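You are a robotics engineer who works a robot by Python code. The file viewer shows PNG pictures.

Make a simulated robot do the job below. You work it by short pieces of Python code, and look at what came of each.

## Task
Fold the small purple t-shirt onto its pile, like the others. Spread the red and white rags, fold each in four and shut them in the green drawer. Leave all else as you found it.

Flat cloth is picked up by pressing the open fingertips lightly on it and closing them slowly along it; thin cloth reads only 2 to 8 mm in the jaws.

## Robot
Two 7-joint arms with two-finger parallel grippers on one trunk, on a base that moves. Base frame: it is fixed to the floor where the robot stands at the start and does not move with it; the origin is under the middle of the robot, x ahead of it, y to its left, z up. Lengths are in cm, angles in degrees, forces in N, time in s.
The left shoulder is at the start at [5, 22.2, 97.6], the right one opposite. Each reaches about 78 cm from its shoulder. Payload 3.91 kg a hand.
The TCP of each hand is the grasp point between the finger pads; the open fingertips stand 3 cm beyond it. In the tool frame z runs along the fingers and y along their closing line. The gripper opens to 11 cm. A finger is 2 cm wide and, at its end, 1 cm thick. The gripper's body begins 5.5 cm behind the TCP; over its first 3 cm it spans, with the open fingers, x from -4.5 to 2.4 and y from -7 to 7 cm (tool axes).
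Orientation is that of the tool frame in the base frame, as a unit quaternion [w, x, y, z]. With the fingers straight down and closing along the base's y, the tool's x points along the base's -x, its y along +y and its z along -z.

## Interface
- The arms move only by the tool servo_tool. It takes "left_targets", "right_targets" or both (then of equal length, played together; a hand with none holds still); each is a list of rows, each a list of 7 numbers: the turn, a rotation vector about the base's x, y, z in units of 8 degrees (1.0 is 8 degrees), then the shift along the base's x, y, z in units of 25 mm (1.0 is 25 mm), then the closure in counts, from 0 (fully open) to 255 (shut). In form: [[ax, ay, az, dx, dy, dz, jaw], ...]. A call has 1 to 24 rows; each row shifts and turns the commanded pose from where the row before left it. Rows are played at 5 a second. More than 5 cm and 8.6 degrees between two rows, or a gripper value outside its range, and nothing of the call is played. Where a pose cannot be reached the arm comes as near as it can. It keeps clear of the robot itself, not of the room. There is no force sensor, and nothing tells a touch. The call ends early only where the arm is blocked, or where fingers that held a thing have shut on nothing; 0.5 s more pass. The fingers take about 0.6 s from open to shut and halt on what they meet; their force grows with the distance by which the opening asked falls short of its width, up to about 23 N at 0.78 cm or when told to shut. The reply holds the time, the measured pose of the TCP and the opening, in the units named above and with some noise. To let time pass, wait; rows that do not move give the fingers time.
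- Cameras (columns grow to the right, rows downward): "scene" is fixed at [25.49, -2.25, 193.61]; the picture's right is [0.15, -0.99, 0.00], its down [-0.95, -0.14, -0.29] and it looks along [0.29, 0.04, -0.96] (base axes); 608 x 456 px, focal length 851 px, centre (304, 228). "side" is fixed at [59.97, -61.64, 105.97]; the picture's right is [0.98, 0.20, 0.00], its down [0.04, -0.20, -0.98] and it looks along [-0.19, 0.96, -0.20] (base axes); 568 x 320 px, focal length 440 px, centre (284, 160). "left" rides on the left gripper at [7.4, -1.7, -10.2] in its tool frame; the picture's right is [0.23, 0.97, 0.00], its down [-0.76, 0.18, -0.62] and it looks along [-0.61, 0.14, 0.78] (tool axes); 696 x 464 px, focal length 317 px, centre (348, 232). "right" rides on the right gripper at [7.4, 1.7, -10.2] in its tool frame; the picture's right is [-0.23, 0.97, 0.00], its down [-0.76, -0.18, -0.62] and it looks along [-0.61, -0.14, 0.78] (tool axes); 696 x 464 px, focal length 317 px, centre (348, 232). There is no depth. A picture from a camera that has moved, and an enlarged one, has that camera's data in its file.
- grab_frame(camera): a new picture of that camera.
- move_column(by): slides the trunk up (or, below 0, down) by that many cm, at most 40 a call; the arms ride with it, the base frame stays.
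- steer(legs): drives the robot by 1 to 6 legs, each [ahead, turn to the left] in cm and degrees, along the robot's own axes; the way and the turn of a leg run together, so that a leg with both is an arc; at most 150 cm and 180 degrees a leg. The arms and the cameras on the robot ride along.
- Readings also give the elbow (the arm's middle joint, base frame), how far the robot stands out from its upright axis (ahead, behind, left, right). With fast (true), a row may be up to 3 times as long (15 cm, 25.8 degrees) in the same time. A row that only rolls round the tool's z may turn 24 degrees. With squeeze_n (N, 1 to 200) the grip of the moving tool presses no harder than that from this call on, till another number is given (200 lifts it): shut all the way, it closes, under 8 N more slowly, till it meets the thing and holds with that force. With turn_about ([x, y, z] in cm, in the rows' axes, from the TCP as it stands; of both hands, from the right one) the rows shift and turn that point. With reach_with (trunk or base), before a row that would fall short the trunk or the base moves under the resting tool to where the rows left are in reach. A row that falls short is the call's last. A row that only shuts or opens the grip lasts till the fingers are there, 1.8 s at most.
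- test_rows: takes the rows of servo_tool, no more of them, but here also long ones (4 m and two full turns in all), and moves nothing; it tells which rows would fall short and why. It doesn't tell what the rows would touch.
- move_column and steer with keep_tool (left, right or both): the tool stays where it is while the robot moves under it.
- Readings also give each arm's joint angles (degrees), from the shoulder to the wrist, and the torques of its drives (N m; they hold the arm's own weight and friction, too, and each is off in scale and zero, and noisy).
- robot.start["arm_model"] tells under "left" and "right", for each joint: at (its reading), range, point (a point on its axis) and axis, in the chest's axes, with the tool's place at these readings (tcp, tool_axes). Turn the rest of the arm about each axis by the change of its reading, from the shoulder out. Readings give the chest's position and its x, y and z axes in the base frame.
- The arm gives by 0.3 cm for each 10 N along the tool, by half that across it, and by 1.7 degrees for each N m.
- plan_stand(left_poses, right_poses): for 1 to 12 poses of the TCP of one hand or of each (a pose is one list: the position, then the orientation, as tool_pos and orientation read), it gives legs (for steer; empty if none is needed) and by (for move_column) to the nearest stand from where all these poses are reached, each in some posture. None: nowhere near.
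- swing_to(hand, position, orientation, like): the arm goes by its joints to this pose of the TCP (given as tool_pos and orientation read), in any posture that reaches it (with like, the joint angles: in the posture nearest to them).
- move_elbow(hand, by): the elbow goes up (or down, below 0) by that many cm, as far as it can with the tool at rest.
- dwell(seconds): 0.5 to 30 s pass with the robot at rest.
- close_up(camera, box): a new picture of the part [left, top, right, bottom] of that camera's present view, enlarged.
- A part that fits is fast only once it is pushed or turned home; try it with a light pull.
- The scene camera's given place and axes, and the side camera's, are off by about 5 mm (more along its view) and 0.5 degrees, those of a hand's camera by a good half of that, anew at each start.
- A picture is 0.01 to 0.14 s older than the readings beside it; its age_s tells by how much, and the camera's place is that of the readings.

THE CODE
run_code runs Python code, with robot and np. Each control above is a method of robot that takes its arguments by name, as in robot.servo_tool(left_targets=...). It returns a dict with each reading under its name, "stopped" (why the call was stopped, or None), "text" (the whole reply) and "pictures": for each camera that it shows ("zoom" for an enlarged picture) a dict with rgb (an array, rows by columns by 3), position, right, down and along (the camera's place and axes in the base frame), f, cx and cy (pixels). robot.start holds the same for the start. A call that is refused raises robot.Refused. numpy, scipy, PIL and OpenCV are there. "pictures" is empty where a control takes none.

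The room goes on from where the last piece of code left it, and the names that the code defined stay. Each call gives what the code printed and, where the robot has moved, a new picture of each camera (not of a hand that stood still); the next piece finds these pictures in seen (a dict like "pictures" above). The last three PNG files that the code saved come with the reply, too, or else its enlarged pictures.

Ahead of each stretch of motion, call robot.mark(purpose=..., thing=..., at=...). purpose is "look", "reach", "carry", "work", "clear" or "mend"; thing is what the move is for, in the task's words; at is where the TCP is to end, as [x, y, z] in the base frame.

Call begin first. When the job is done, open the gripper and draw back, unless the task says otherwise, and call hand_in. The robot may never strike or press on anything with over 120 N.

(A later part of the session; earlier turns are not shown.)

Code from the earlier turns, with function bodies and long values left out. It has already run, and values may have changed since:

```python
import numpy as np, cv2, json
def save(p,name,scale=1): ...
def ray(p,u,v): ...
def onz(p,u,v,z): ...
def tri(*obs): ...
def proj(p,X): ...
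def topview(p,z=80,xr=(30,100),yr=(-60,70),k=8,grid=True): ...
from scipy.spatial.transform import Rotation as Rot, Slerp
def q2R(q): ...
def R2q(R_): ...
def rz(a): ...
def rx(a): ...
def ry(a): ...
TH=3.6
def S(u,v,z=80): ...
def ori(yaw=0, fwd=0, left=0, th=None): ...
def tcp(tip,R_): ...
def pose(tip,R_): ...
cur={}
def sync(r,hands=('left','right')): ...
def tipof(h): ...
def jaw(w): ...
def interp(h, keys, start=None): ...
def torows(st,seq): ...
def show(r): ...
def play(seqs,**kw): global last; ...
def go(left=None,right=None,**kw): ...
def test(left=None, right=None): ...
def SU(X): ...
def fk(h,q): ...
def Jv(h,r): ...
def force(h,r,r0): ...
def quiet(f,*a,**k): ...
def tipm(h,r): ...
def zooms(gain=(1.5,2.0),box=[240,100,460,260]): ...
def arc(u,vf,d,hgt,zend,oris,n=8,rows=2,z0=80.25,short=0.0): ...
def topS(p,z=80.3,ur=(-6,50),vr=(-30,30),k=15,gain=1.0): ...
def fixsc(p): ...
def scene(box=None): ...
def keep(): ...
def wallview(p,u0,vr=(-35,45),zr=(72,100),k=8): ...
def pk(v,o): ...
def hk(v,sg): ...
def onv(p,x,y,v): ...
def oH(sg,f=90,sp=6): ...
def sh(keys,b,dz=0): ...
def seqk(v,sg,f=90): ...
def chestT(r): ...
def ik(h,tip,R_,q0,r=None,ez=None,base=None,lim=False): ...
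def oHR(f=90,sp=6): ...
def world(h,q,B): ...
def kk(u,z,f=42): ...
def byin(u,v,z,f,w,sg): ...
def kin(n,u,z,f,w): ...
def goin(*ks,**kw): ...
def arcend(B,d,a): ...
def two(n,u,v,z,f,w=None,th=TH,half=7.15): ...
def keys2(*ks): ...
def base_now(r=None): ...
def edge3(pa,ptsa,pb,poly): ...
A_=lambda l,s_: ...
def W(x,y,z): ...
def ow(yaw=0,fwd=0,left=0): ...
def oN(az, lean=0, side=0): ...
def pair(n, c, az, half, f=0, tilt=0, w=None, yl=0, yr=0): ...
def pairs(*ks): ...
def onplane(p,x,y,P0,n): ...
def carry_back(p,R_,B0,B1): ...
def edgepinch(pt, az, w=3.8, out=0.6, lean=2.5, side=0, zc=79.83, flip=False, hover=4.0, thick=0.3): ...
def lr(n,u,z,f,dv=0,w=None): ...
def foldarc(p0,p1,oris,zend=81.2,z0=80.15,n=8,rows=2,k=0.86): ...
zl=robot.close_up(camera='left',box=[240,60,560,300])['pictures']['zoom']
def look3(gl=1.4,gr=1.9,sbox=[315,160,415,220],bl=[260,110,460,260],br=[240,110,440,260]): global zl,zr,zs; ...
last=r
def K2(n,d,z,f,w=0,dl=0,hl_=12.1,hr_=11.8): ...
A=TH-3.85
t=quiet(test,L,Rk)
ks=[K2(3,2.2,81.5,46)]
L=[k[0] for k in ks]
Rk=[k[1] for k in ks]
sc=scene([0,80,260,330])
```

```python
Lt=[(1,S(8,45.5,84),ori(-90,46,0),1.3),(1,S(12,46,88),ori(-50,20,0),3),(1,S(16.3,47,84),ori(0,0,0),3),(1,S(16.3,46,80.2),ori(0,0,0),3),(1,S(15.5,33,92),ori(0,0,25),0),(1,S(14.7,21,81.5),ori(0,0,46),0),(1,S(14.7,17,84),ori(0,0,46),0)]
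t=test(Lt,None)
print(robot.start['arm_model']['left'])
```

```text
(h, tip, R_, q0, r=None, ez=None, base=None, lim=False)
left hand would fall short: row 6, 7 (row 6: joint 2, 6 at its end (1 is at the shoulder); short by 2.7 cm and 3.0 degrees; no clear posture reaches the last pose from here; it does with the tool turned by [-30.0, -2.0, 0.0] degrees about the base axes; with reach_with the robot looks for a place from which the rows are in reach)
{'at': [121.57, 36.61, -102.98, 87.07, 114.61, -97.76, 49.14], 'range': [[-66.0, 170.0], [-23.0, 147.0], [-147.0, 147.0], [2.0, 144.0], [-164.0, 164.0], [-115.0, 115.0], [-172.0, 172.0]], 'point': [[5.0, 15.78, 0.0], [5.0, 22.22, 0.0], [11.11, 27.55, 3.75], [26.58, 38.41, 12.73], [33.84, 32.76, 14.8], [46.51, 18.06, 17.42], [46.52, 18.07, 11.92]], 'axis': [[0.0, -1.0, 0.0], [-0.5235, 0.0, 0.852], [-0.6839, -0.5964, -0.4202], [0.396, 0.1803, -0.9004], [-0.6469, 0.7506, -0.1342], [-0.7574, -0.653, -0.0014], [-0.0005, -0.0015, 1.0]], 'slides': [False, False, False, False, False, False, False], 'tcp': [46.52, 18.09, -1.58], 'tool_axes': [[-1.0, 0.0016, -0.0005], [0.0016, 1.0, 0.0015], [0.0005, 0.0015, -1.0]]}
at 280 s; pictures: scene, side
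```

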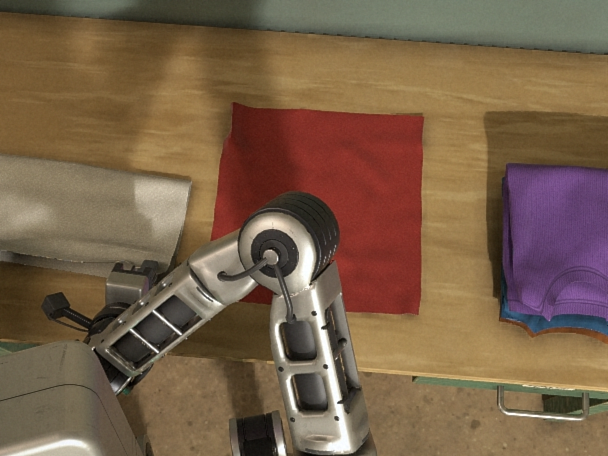

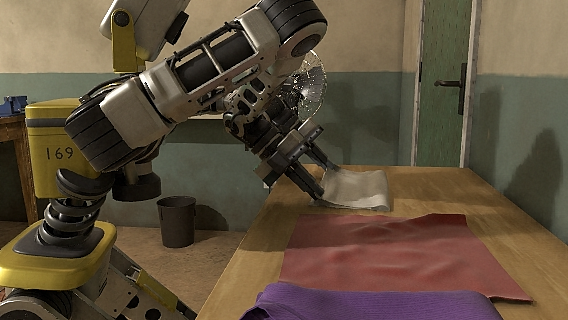

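```python
Lt=[(1,S(8,45.5,84),ori(-90,46,0),1.3),(1,S(12,36,89),ori(-50,20,0),3),(1,S(14.4,19.5,84),ori(0,0,0),3),(1,S(14.4,19.5,80.2),ori(0,0,0),3),(1,S(15.5,36,91),ori(0,0,-25),0),(1,S(16.3,46,81.5),ori(0,0,-46),0),(1,S(16.3,51,85),ori(0,0,-46),0)]
Rt=[(1,S(6,22,84),ori(-90,46,0),1.3),(1,S(10,8,90),ori(-90,20,0),3)]+[(1,S(16,-6,92),ori(-90,10,0),3)]*5
t=test(Lt,Rt)
q=last['left_joint angles']
for k in Lt: 
    q,e,el=ik('left',k[1],k[2],q,ez=103,lim=True); print(q,e,el)
```

```text
every row is in reach
[ 120.   69. -119.  139.   55.  -57.  -23.] 0.0 [ 12.  65. 103.]
[101.  36. -80. 109.  87. -92.   8.] 0.0 [ 28.  59. 103.]
[100.  -0. -87.  73.  99. -95.  59.] 0.0 [ 38.  44. 103.]
[101.   0. -95.  75. 102. -88.  59.] 0.0 [ 38.  44. 103.]
[101.  32. -82.  75. 117. -92.  34.] 0.0 [ 30.  58. 103.]
[ 105.   37. -124.   58.  161.  -81.  -10.] 0.0 [ 27.  60. 103.]
[ 105.   36. -121.   45.  159.  -93.  -13.] 0.0 [ 28.  59. 103.]
at 280 s; pictures: scene, side
```

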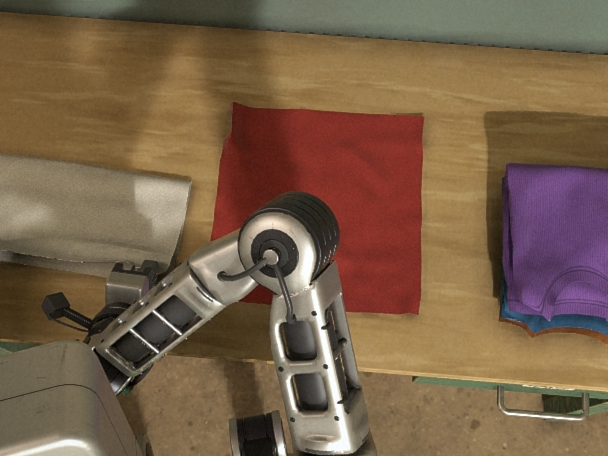

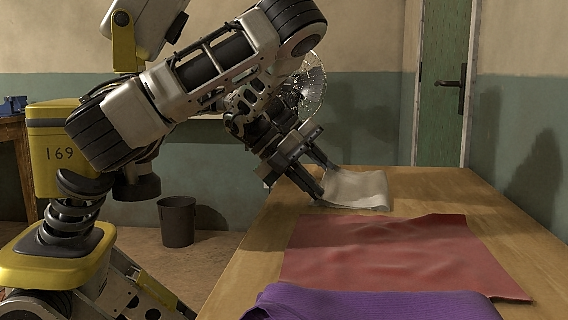

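```python
ks=[K2(2,2.2,81.7,46,1.3),K2(2,-0.3,82.9,46,1.3),K2(3,0.5,87,26,2.0)]
L=[k[0] for k in ks]; Rk=[k[1] for k in ks]
robot.mark(purpose='clear',thing='white rag',at=tcp(L[-1][1],L[-1][2]).tolist())
r=go(left=L,right=Rk); look3(sbox=[300,155,410,217],bl=[240,60,520,270],br=[200,0,540,255])
sc=scene([0,80,260,330]); save(np.hstack([topS(zl,80.3,(0,32),(38,54),24,1.4),topS(sc,80.3,(0,32),(12,48),24)]),'a.png')
```

```text
t 282.3 stopped None chest z 97.9
  left tip [49.01 46.8  86.94] err [-0.11 -0.1  -0.06] 0.2 w 2.09 q [102.2, 59.9, -85.9, 120.2, 85.5, -80.2, -47.2] tau [9.5, 0.08, 6.16, -0.86, -0.51, 0.33, -0.17] elb [17.4, 64.8, 101.6]
  right tip [48.93 23.06 86.95] err [-0.1  -0.   -0.06] 0.9 w 1.97 q [122.5, 14.8, -100.6, 118.0, -86.3, 86.2, 29.1] tau [8.3, 0.75, 3.73, -2.83, -0.55, 0.15, 0.05] elb [49.5, -3.4, 113.3]
at 282 s; pictures: scene, right, left, side, b.png, c.png, a.png
```

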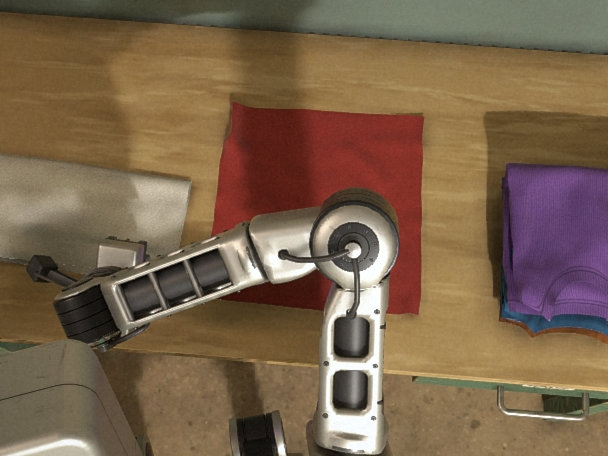

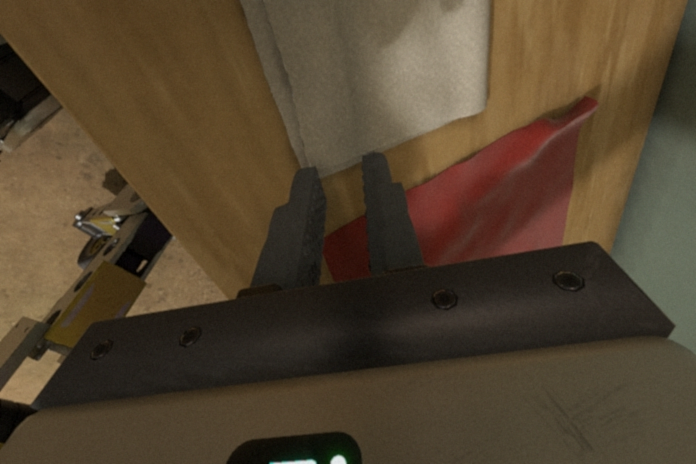

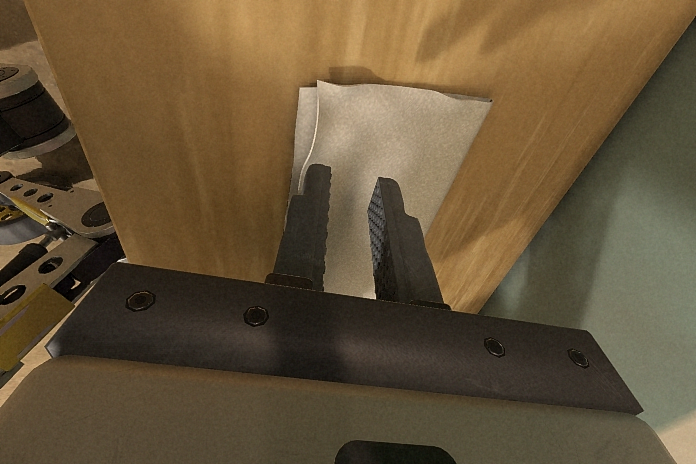

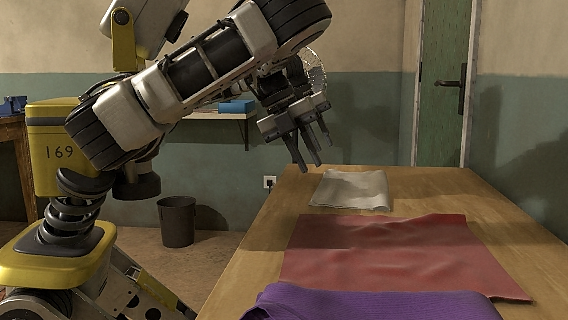

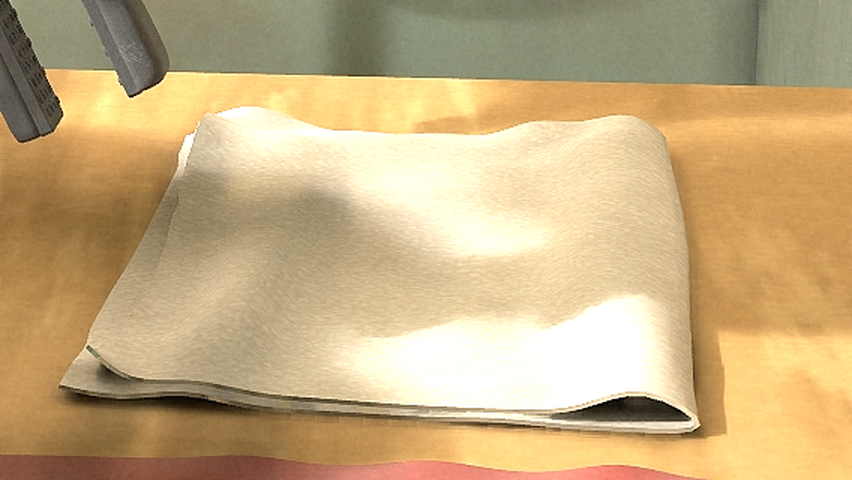

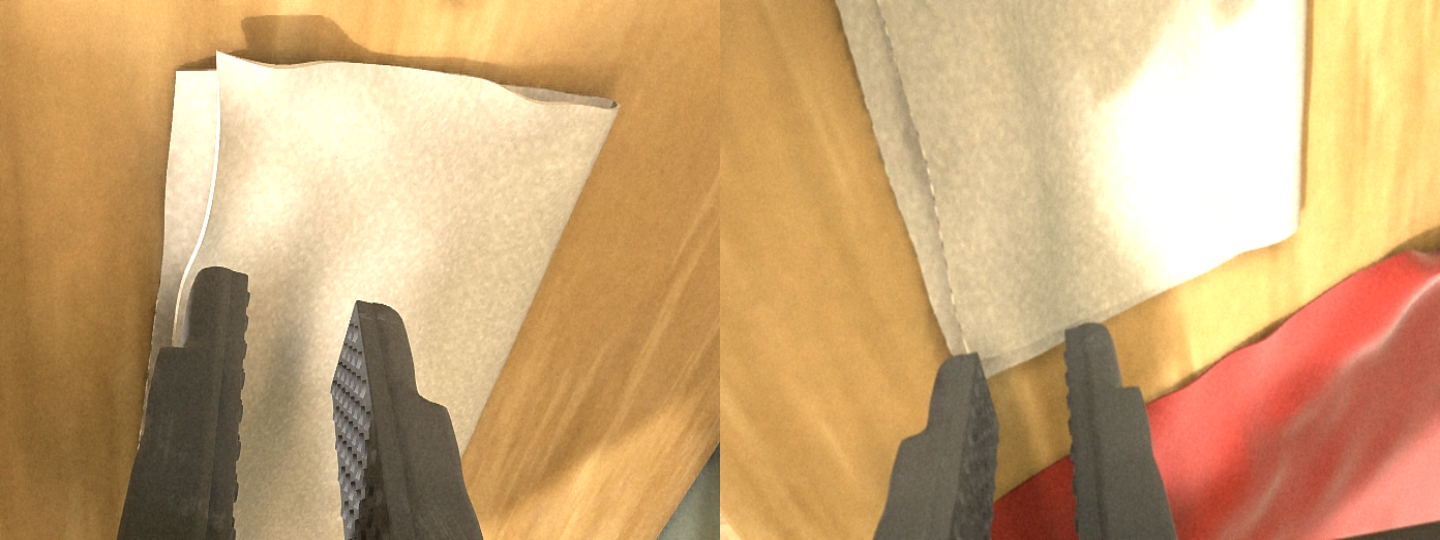

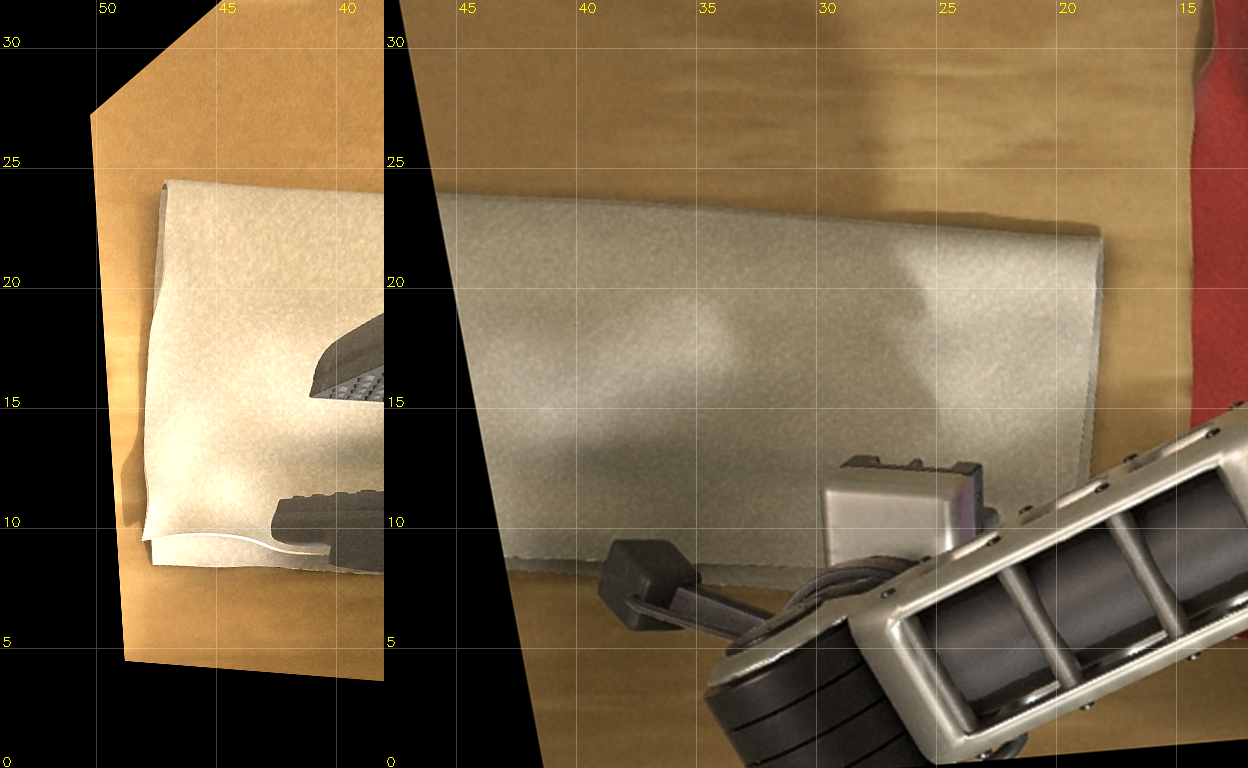

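```python
hl,dl,cl=edgepinch(S(14.3,18.55,80),TH+86.1,w=3.6,out=0.7,lean=3.5,hover=3.0,zc=79.88)
robot.mark(purpose='reach',thing='white rag',at=tcp(dl[1][1],hl[1]).tolist())
mid=Slerp([0,1],Rot.concatenate([cur['left']['R'],hl[1]]))(0.5)
L=[(6,S(11.5,36,88),mid,3.0),(6,)+hl]+dl
Rk=[(4,S(11,10,91),ori(-90,16,0),3),(4,S(17,0,95),ori(-90,5,0),3.4)]
t=quiet(test,[k for k in L if k[1] is not None],Rk+[Rk[-1]]*2); print(t['text'][:300])
if 'every row' in t['text']:
    r=go(left=L,right=Rk); look3(sbox=[300,155,410,217],bl=[200,60,500,285],br=[0,0,618,464])
```

```text
every row is in reach
t 286.0 stopped None chest z 97.67
  left tip [56.03 21.19 80.19] err [-0.1  -0.11  0.31] 0.4 w 3.58 q [99.4, -1.4, -93.7, 74.5, 98.1, -91.3, 56.8] tau [10.44, 1.46, 4.32, -0.37, -0.18, 0.32, -0.25] elb [38.5, 43.0, 102.4]
  right tip [59.81  1.95 94.97] err [-0.17  0.03 -0.03] 1.0 w 3.38 q [124.8, 55.7, -97.3, 103.0, -70.0, 103.2, -26.4] tau [7.36, -2.93, 3.9, -2.22, -0.08, -0.16, 0.0] elb [46.0, -23.3, 108.0]
at 286 s; pictures: scene, right, left, side, b.png, c.png
```

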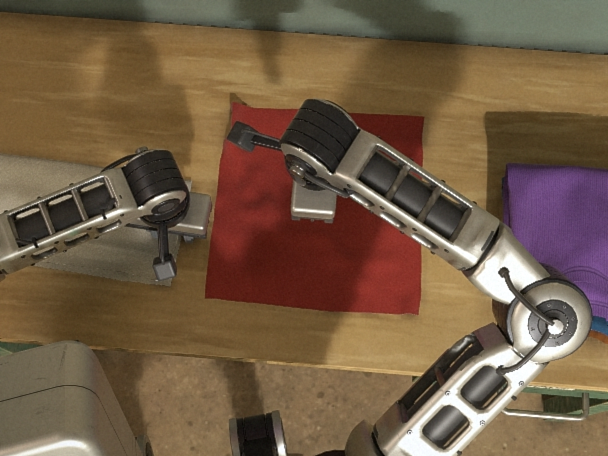

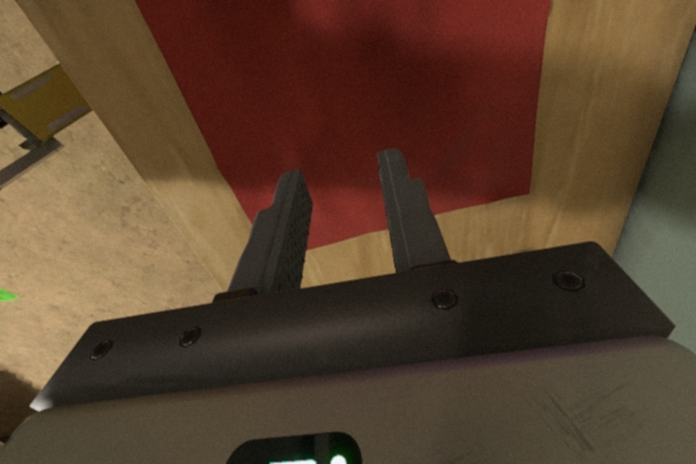

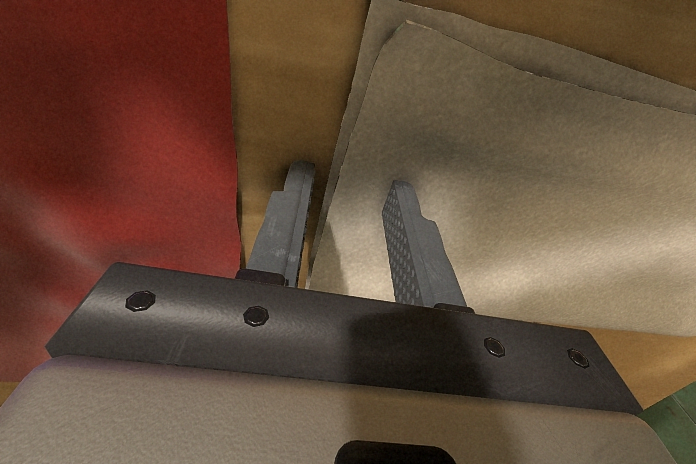

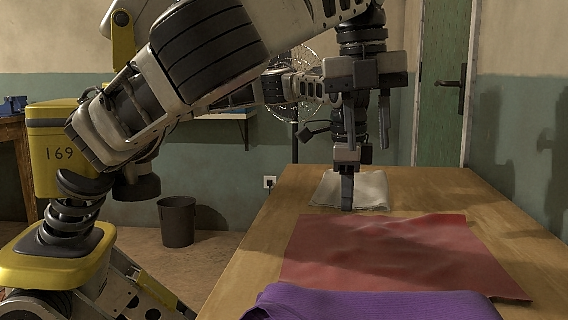

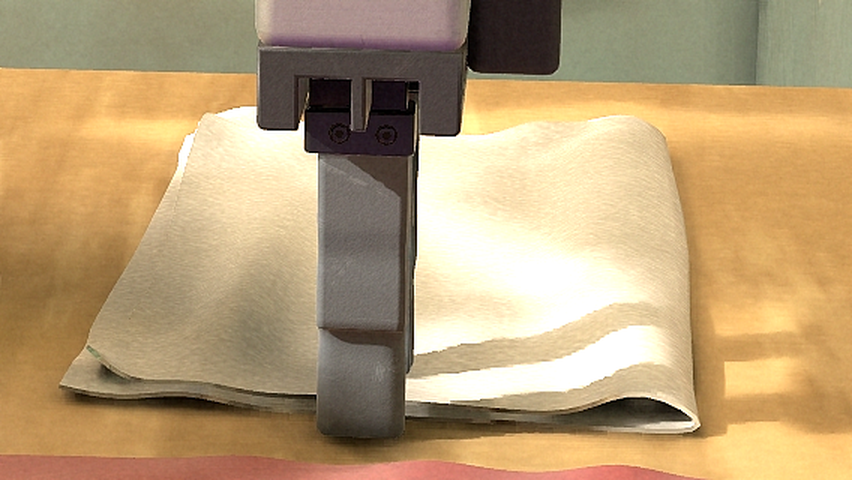

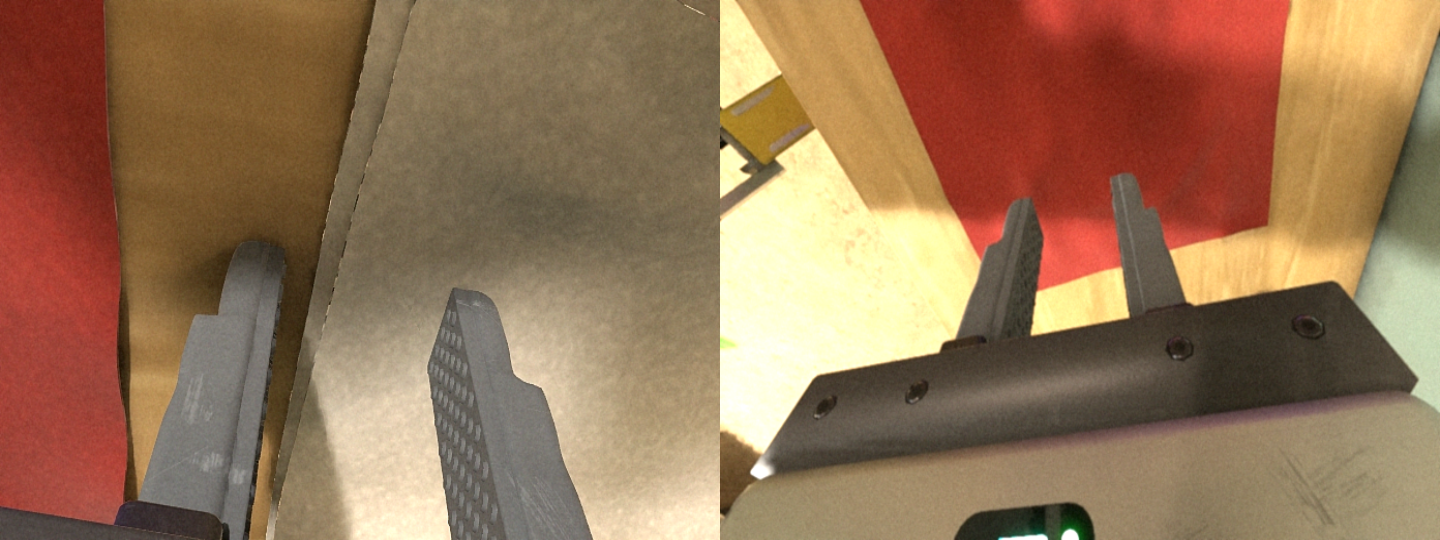

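```python
robot.mark(purpose='reach',thing='white rag',at=tcp(cl[0][1],hl[1]).tolist())
r=go(left=cl); print(SU(tipof('left'))); look3(sbox=[300,155,410,217],bl=[260,40,500,220],br=[0,0,618,464])
```

```text
t 288.6 stopped None chest z 97.66
  left tip [56.06 22.69 80.24] err [-0.08 -0.12  0.28] 0.3 w 0.31 q [99.3, 0.9, -93.6, 75.9, 97.7, -91.7, 55.8] tau [10.82, 1.23, 4.26, -0.57, -0.22, 0.07, -0.16] elb [38.2, 44.2, 102.4]
  right tip [59.81  1.93 94.96] err [-0.16  0.01 -0.04] 1.0 w 3.38 q [124.8, 55.7, -97.3, 103.0, -70.0, 103.3, -26.4] tau [7.69, -2.93, 3.97, -2.58, -0.05, -0.14, -0.01] elb [46.0, -23.3, 107.9]
[14.48 21.14 79.96]
at 289 s; pictures: scene, left, side, b.png, c.png
```

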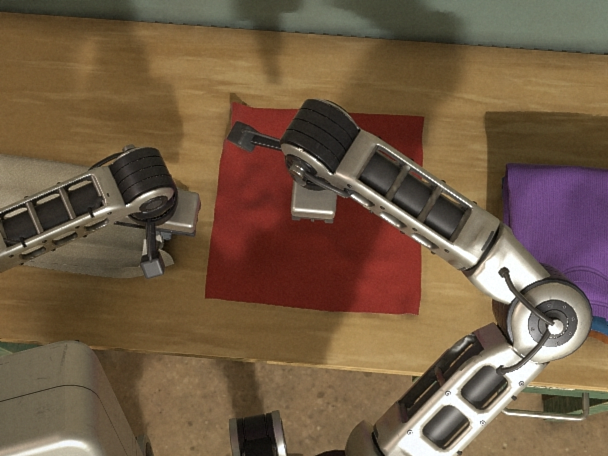

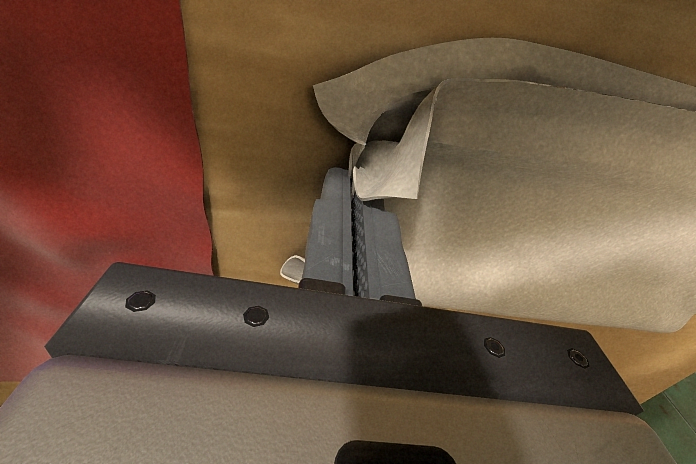

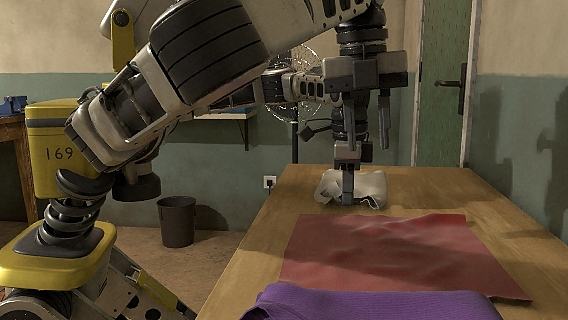

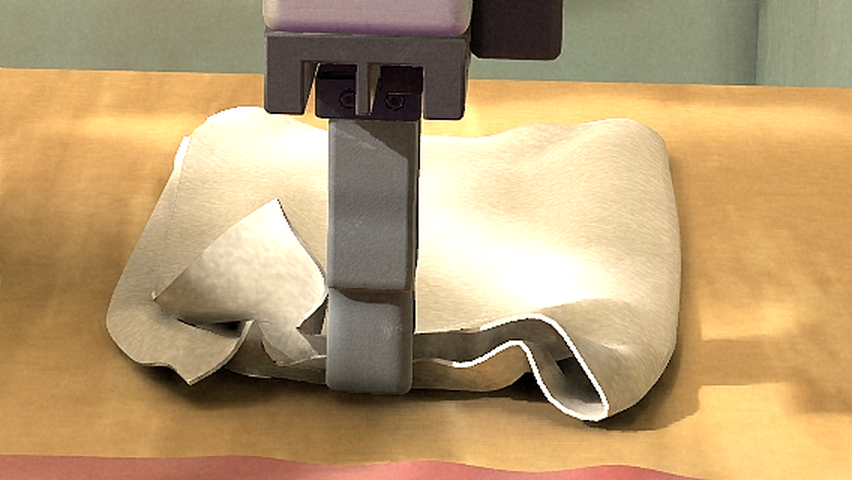

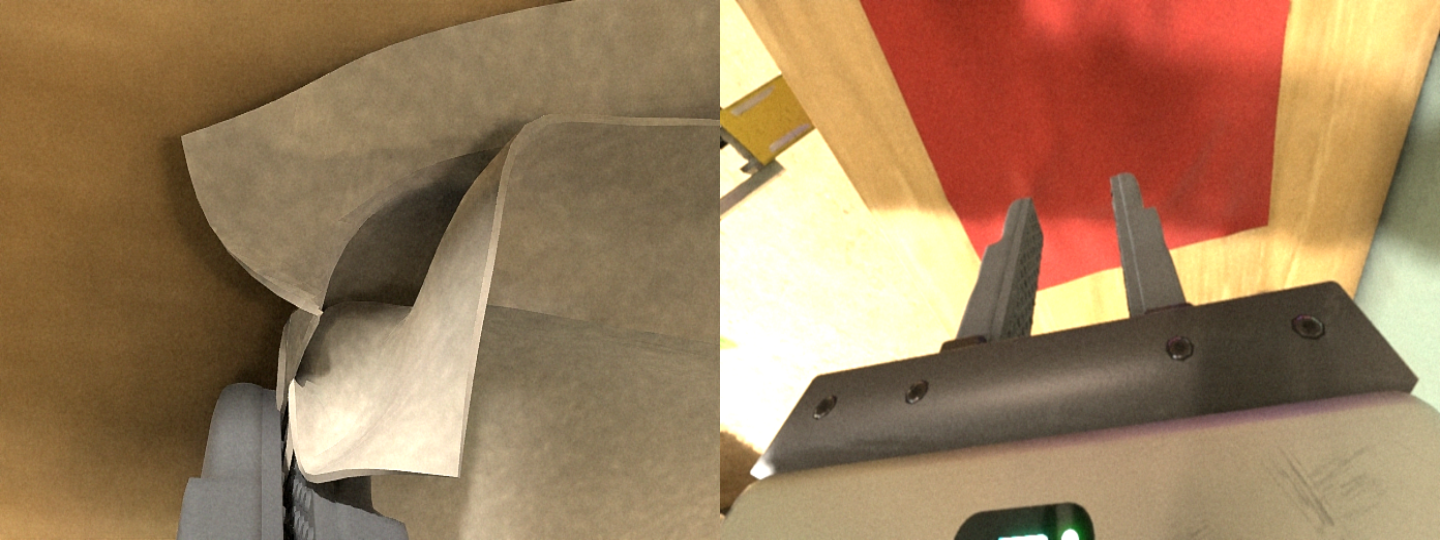

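```python
A2=TH-3.9; E2=S(16.3,47.8,0); m_=rz(A2).apply([0,-1,0])
def K1(n,d,z,f,w=0,du=0): return (n,E2+m_*d+rz(A2).apply([du,0,0])+W(0,0,z),ori(0,0,-f,th=A2),w)
print(SU(K1(1,26.7,80,0)[1]))
L=[K1(2,25.8,82.5,2),K1(3,22,86.6,16),K1(3,17.5,90.6,30),K1(2,14,90.8,38)]
robot.mark(purpose='work',thing='white rag',at=tcp(*K1(1,2.8,81.6,46)[1:3]).tolist())
t=quiet(test,L+[K1(1,2.8,81.6,46),K1(1,-1,84,46)],None); print(t['text'][:300])
if 'every row' in t['text']:
    r=go(left=L); look3(sbox=[290,115,440,220],bl=[100,0,620,390],br=[0,0,618,464])
```

```text
[14.48 21.16 80.  ]
every row is in reach
t 291.1 stopped None chest z 97.65
  left tip [56.12 35.42 90.72] err [-0.08 -0.11 -0.08] 0.3 w 0.31 q [91.2, 31.9, -71.2, 74.3, 120.1, -91.4, 29.5] tau [14.65, 0.87, 5.78, 0.71, 0.32, 0.4, -0.11] elb [30.3, 57.9, 98.8]
  right tip [59.84  1.92 94.94] err [-0.13 -0.   -0.06] 1.0 w 3.38 q [124.8, 55.7, -97.3, 103.0, -70.0, 103.3, -26.4] tau [7.78, -3.19, 3.85, -2.58, -0.04, -0.12, -0.01] elb [46.0, -23.3, 107.9]
at 292 s; pictures: scene, left, side, b.png, c.png
```

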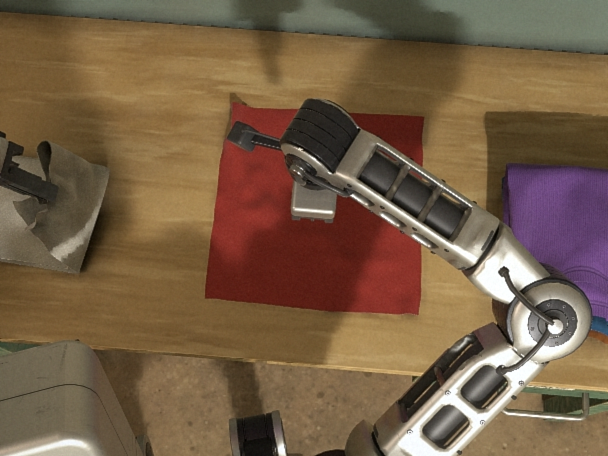

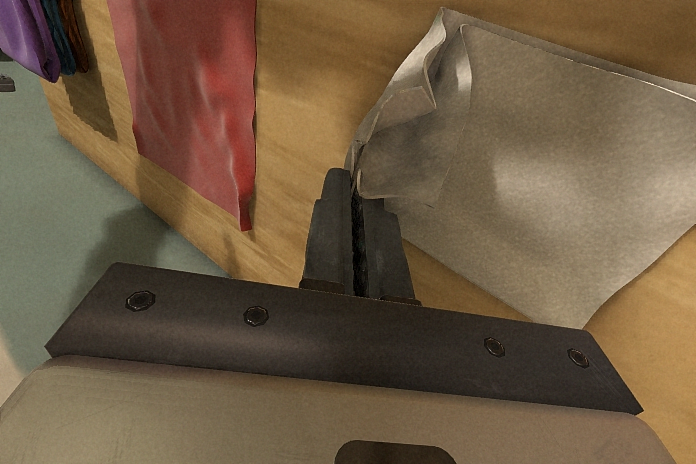

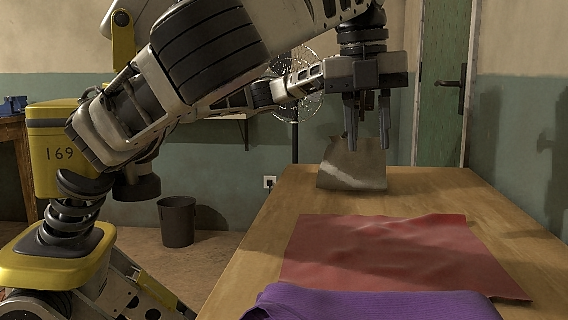

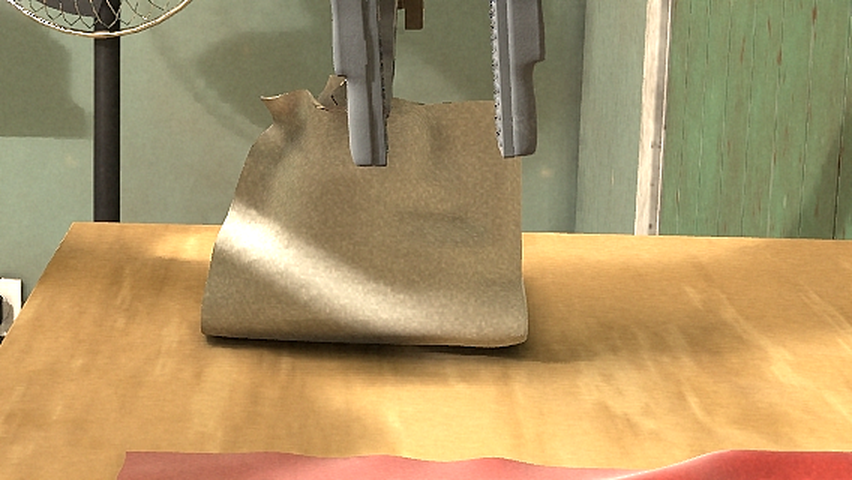

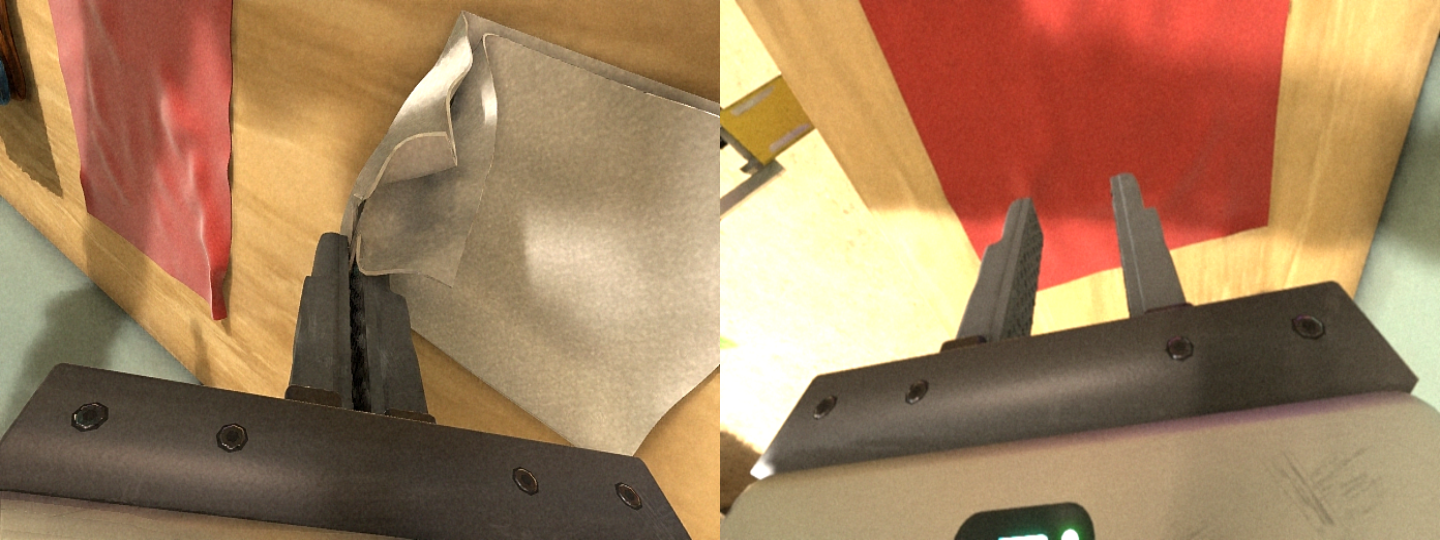

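```python
z1=robot.close_up(camera='left',box=[310,0,530,230])['pictures']['zoom']; save(np.clip(z1['rgb']*1.5,0,255),'a.png',1.7)
sc=scene([0,120,140,290]); save(np.clip(sc['rgb']*1.4,0,255),'b.png',1.7)
z2=robot.close_up(camera='side',box=[310,125,390,195])['pictures']['zoom']; save(np.clip(z2['rgb']*1.6,0,255),'c.png',1.8)
print(z1['rgb'].shape,sc['rgb'].shape,z2['rgb'].shape)
```

```text
(464, 696, 3) (456, 608, 3) (320, 568, 3)
at 292 s; pictures: a.png, b.png, c.png
```

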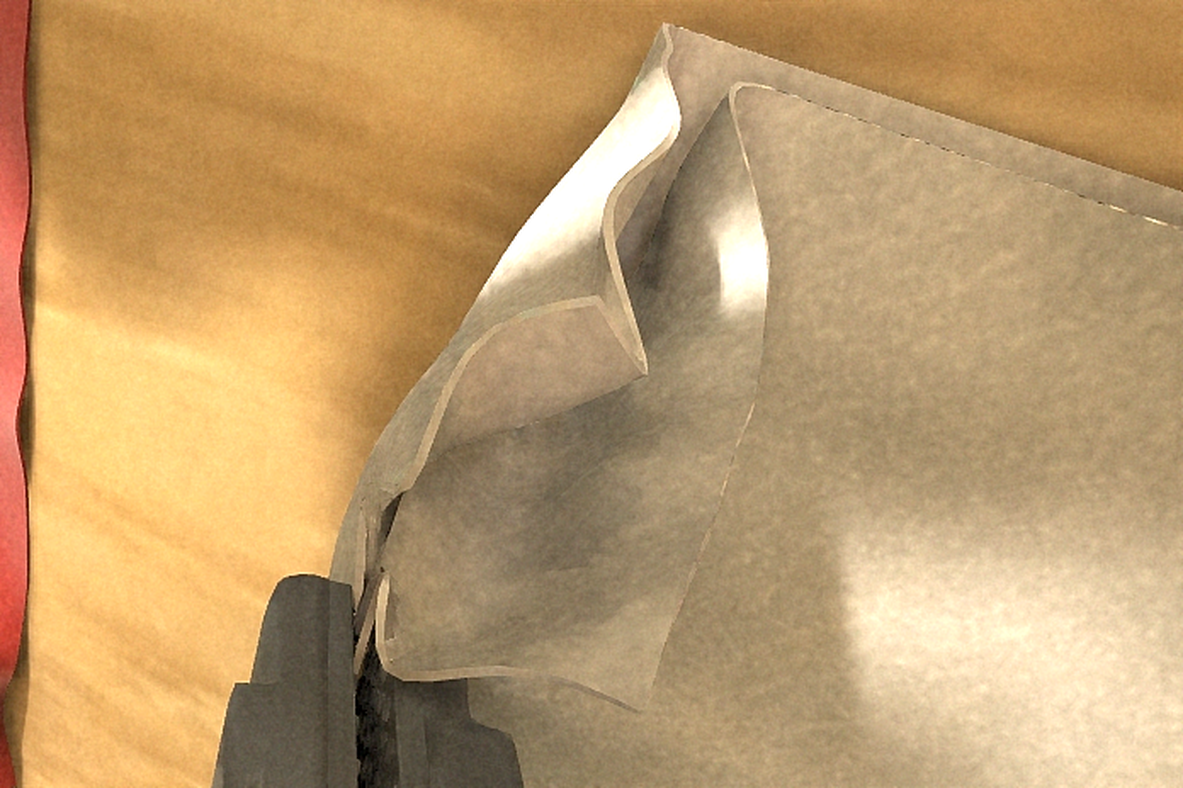

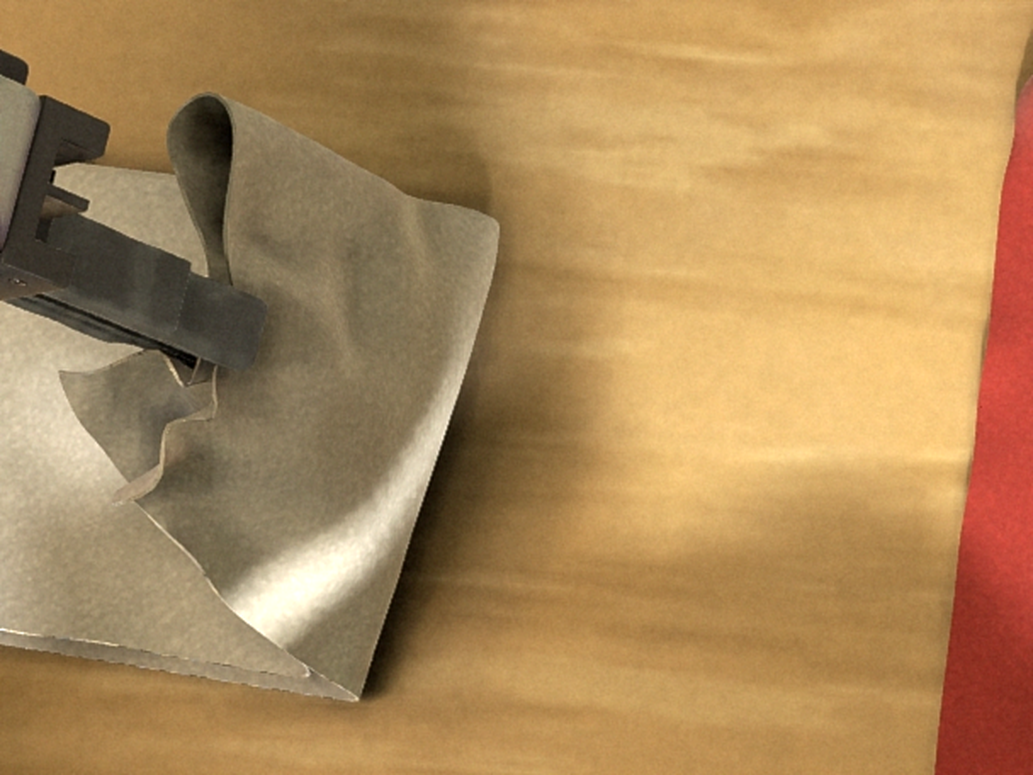

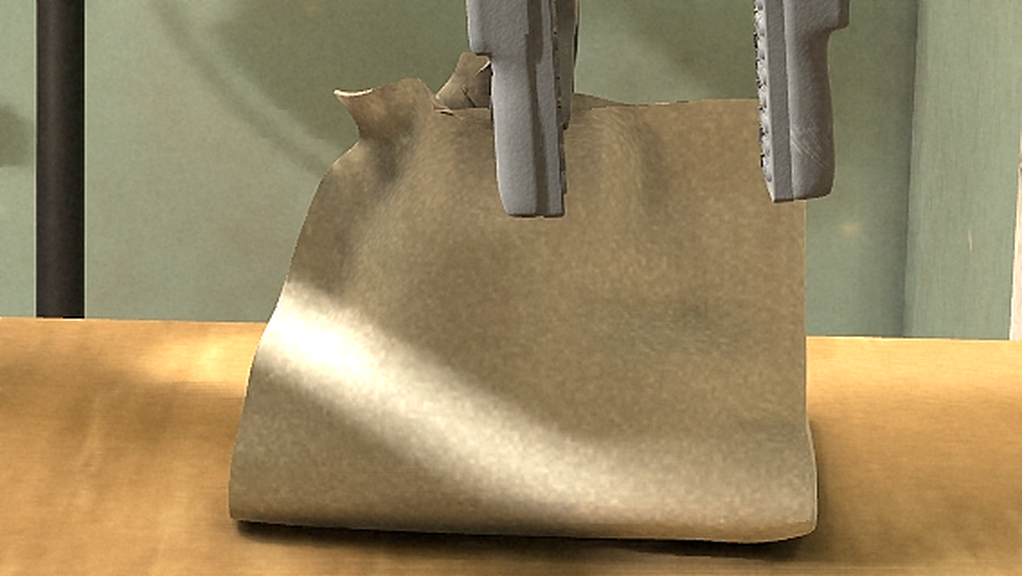

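```python
L=[K1(3,9.0,87.5,46),K1(3,5.0,85.0,48)]
r=go(left=L)
z1=robot.close_up(camera='left',box=[200,0,620,280])['pictures']['zoom']; save(np.clip(z1['rgb']*1.5,0,255),'a.png',1.7)
z2=robot.close_up(camera='side',box=[305,145,400,200])['pictures']['zoom']; save(np.clip(z2['rgb']*1.6,0,255),'c.png',1.8)
```

```text
t 294.0 stopped None chest z 97.66
  left tip [56.15 44.46 84.98] err [-0.1  -0.08 -0.01] 0.4 w 0.31 q [81.8, 38.0, -69.0, 61.4, 124.6, -95.4, 9.1] tau [14.8, 0.73, 5.48, 1.65, 0.47, 0.25, -0.12] elb [27.7, 60.01, 94.9]
  right tip [59.84  1.93 94.94] err [-0.13  0.01 -0.06] 1.0 w 3.38 q [124.8, 55.7, -97.3, 103.0, -70.0, 103.3, -26.4] tau [7.67, -3.12, 3.96, -2.54, -0.04, -0.14, 0.01] elb [46.0, -23.3, 107.9]
at 294 s; pictures: scene, left, side, a.png, c.png
```

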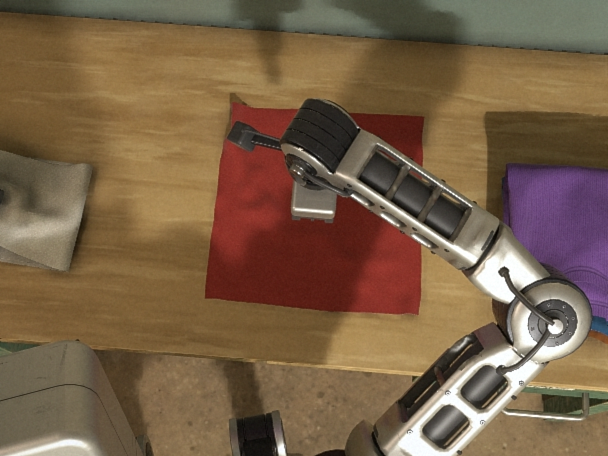

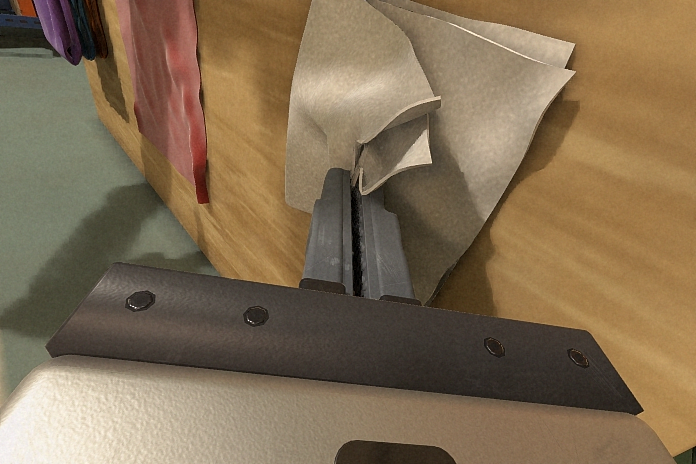

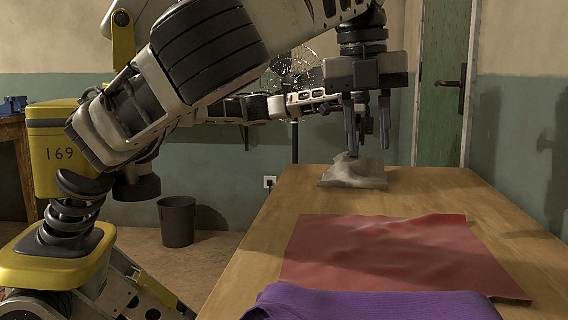

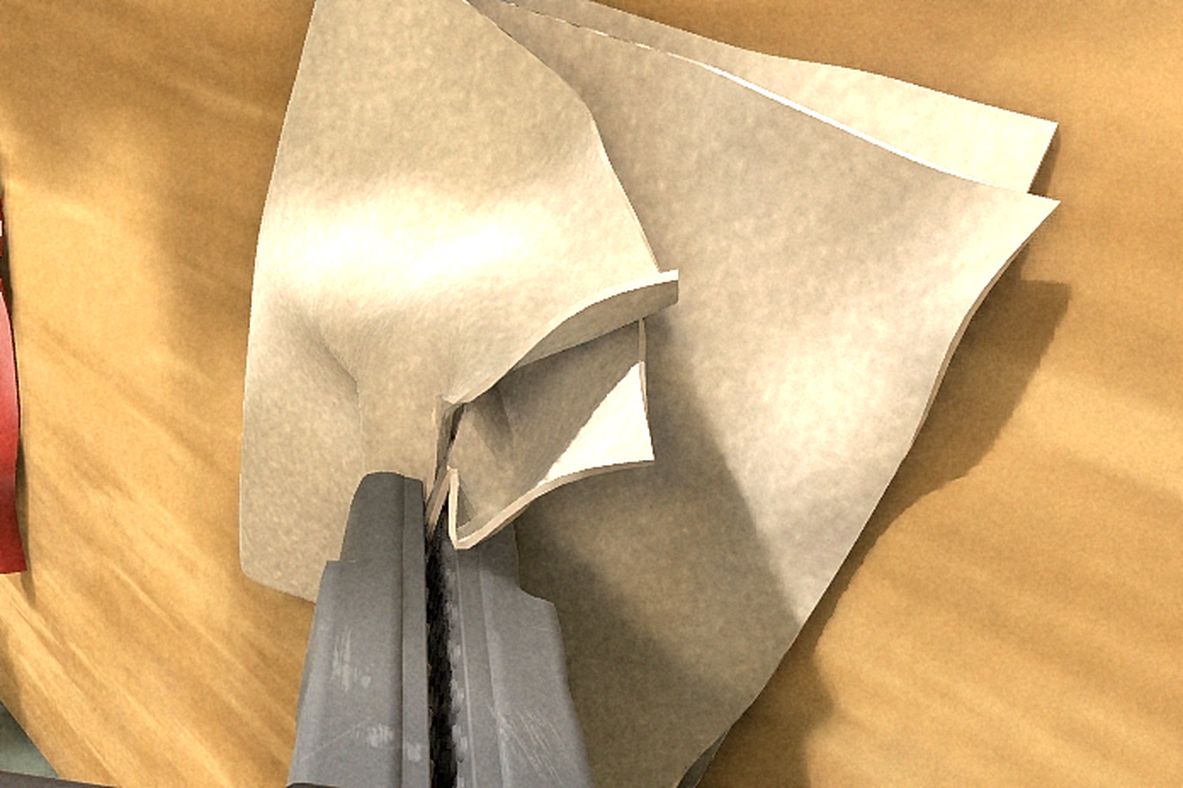

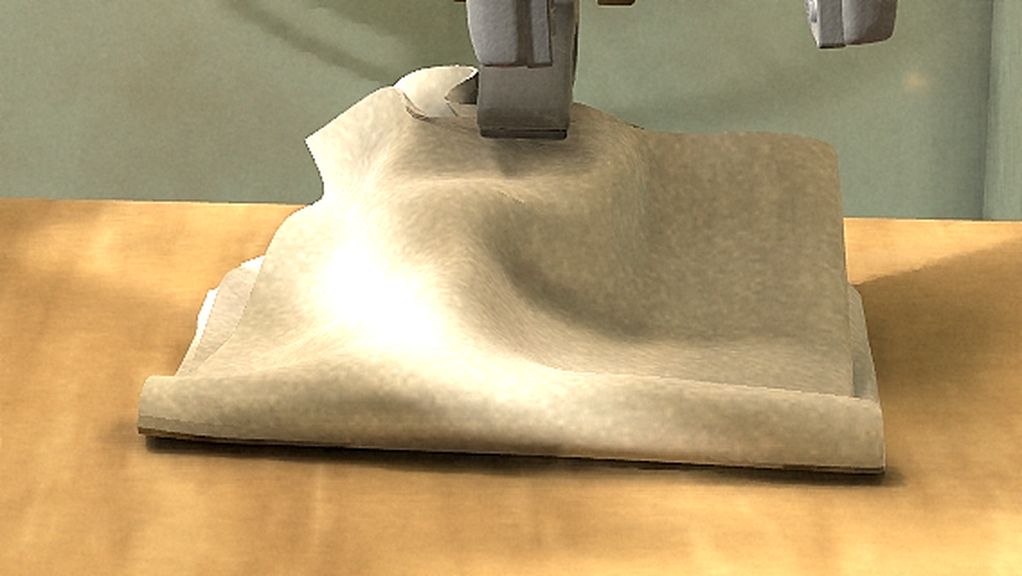

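```python
sc=scene([0,120,140,290]); save(topS(sc,81.0,(4,28),(26,48),35,1.4),'a.png')
for nm,(x,y,z) in dict(bl=(1057,123,80.2),tl=(1060,201,81.0),fold_far=(243,575,81),corner_out=(678,272,85),corner_in=(653,460,85)).items():
    print(nm,SU(onz(z1,x/1.7,y/1.7,z)))
print('out',SU(tri((z1,678/1.7,272/1.7),(z2,307/1.8,138/1.8))[0]) if isinstance(tri((z1,678/1.7,272/1.7),(z2,307/1.8,138/1.8)),tuple) else SU(tri((z1,678/1.7,272/1.7),(z2,307/1.8,138/1.8))))
```

```text
bl [ 8.67 47.8  80.2 ]
tl [ 9.43 48.48 81.  ]
fold_far [23.86 32.66 81.  ]
corner_out [10.89 46.07 85.  ]
corner_in [13.03 46.6  85.  ]
out [10.81 45.52 84.04]
at 294 s; pictures: a.png
```

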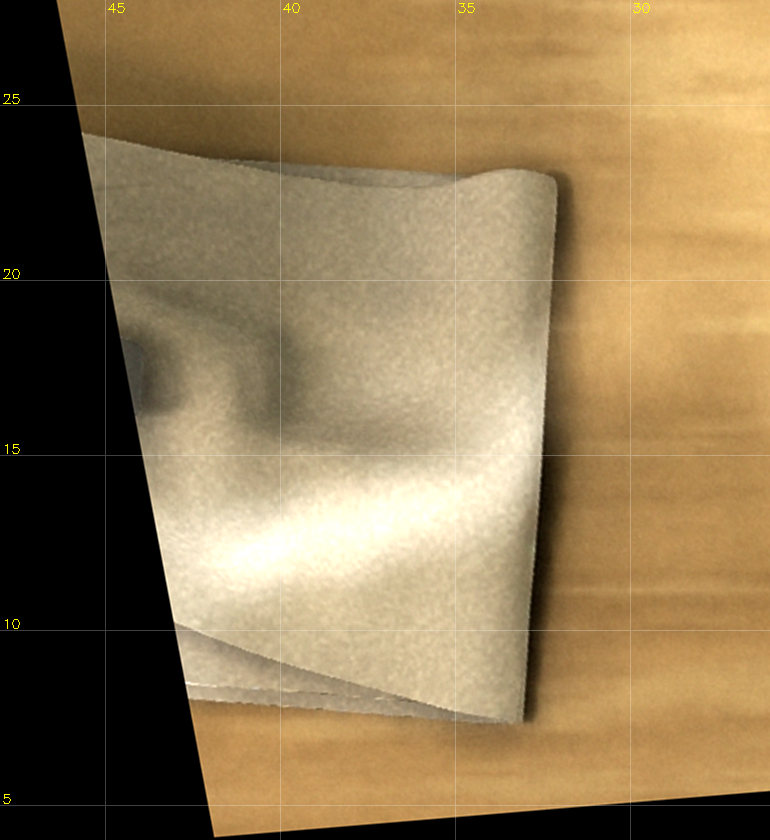

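```python
L=[K1(3,2.9,84.4,48),K1(3,2.9,84.4,48,2.6),K1(1,2.9,84.4,48,2.6)]
L2=[K1(3,-0.8,86.5,44,2.6),K1(3,1.0,90,22,2.6)]
t=quiet(test,L+L2,None); print(t['text'][:300])
if 'every row' in t['text']:
    r=go(left=L)
    z1=robot.close_up(camera='left',box=[200,0,620,280])['pictures']['zoom']; save(np.clip(z1['rgb']*1.5,0,255),'a.png',1.7)
    z2=robot.close_up(camera='side',box=[305,145,400,200])['pictures']['zoom']; save(np.clip(z2['rgb']*1.6,0,255),'c.png',1.8)
```

```text
every row is in reach
t 295.9 stopped None chest z 97.65
  left tip [56.2  46.56 84.34] err [-0.07 -0.07 -0.06] 0.4 w 2.64 q [81.6, 37.7, -68.8, 56.7, 124.0, -97.9, 5.4] tau [14.2, 1.57, 5.13, 1.21, 0.62, 0.2, -0.13] elb [27.8, 59.9, 94.8]
  right tip [59.84  1.94 94.94] err [-0.13  0.02 -0.06] 1.0 w 3.38 q [124.8, 55.7, -97.3, 103.0, -70.0, 103.3, -26.4] tau [7.71, -3.06, 3.87, -2.48, -0.04, -0.13, -0.01] elb [46.0, -23.3, 107.9]
at 296 s; pictures: scene, left, side, a.png, c.png
```

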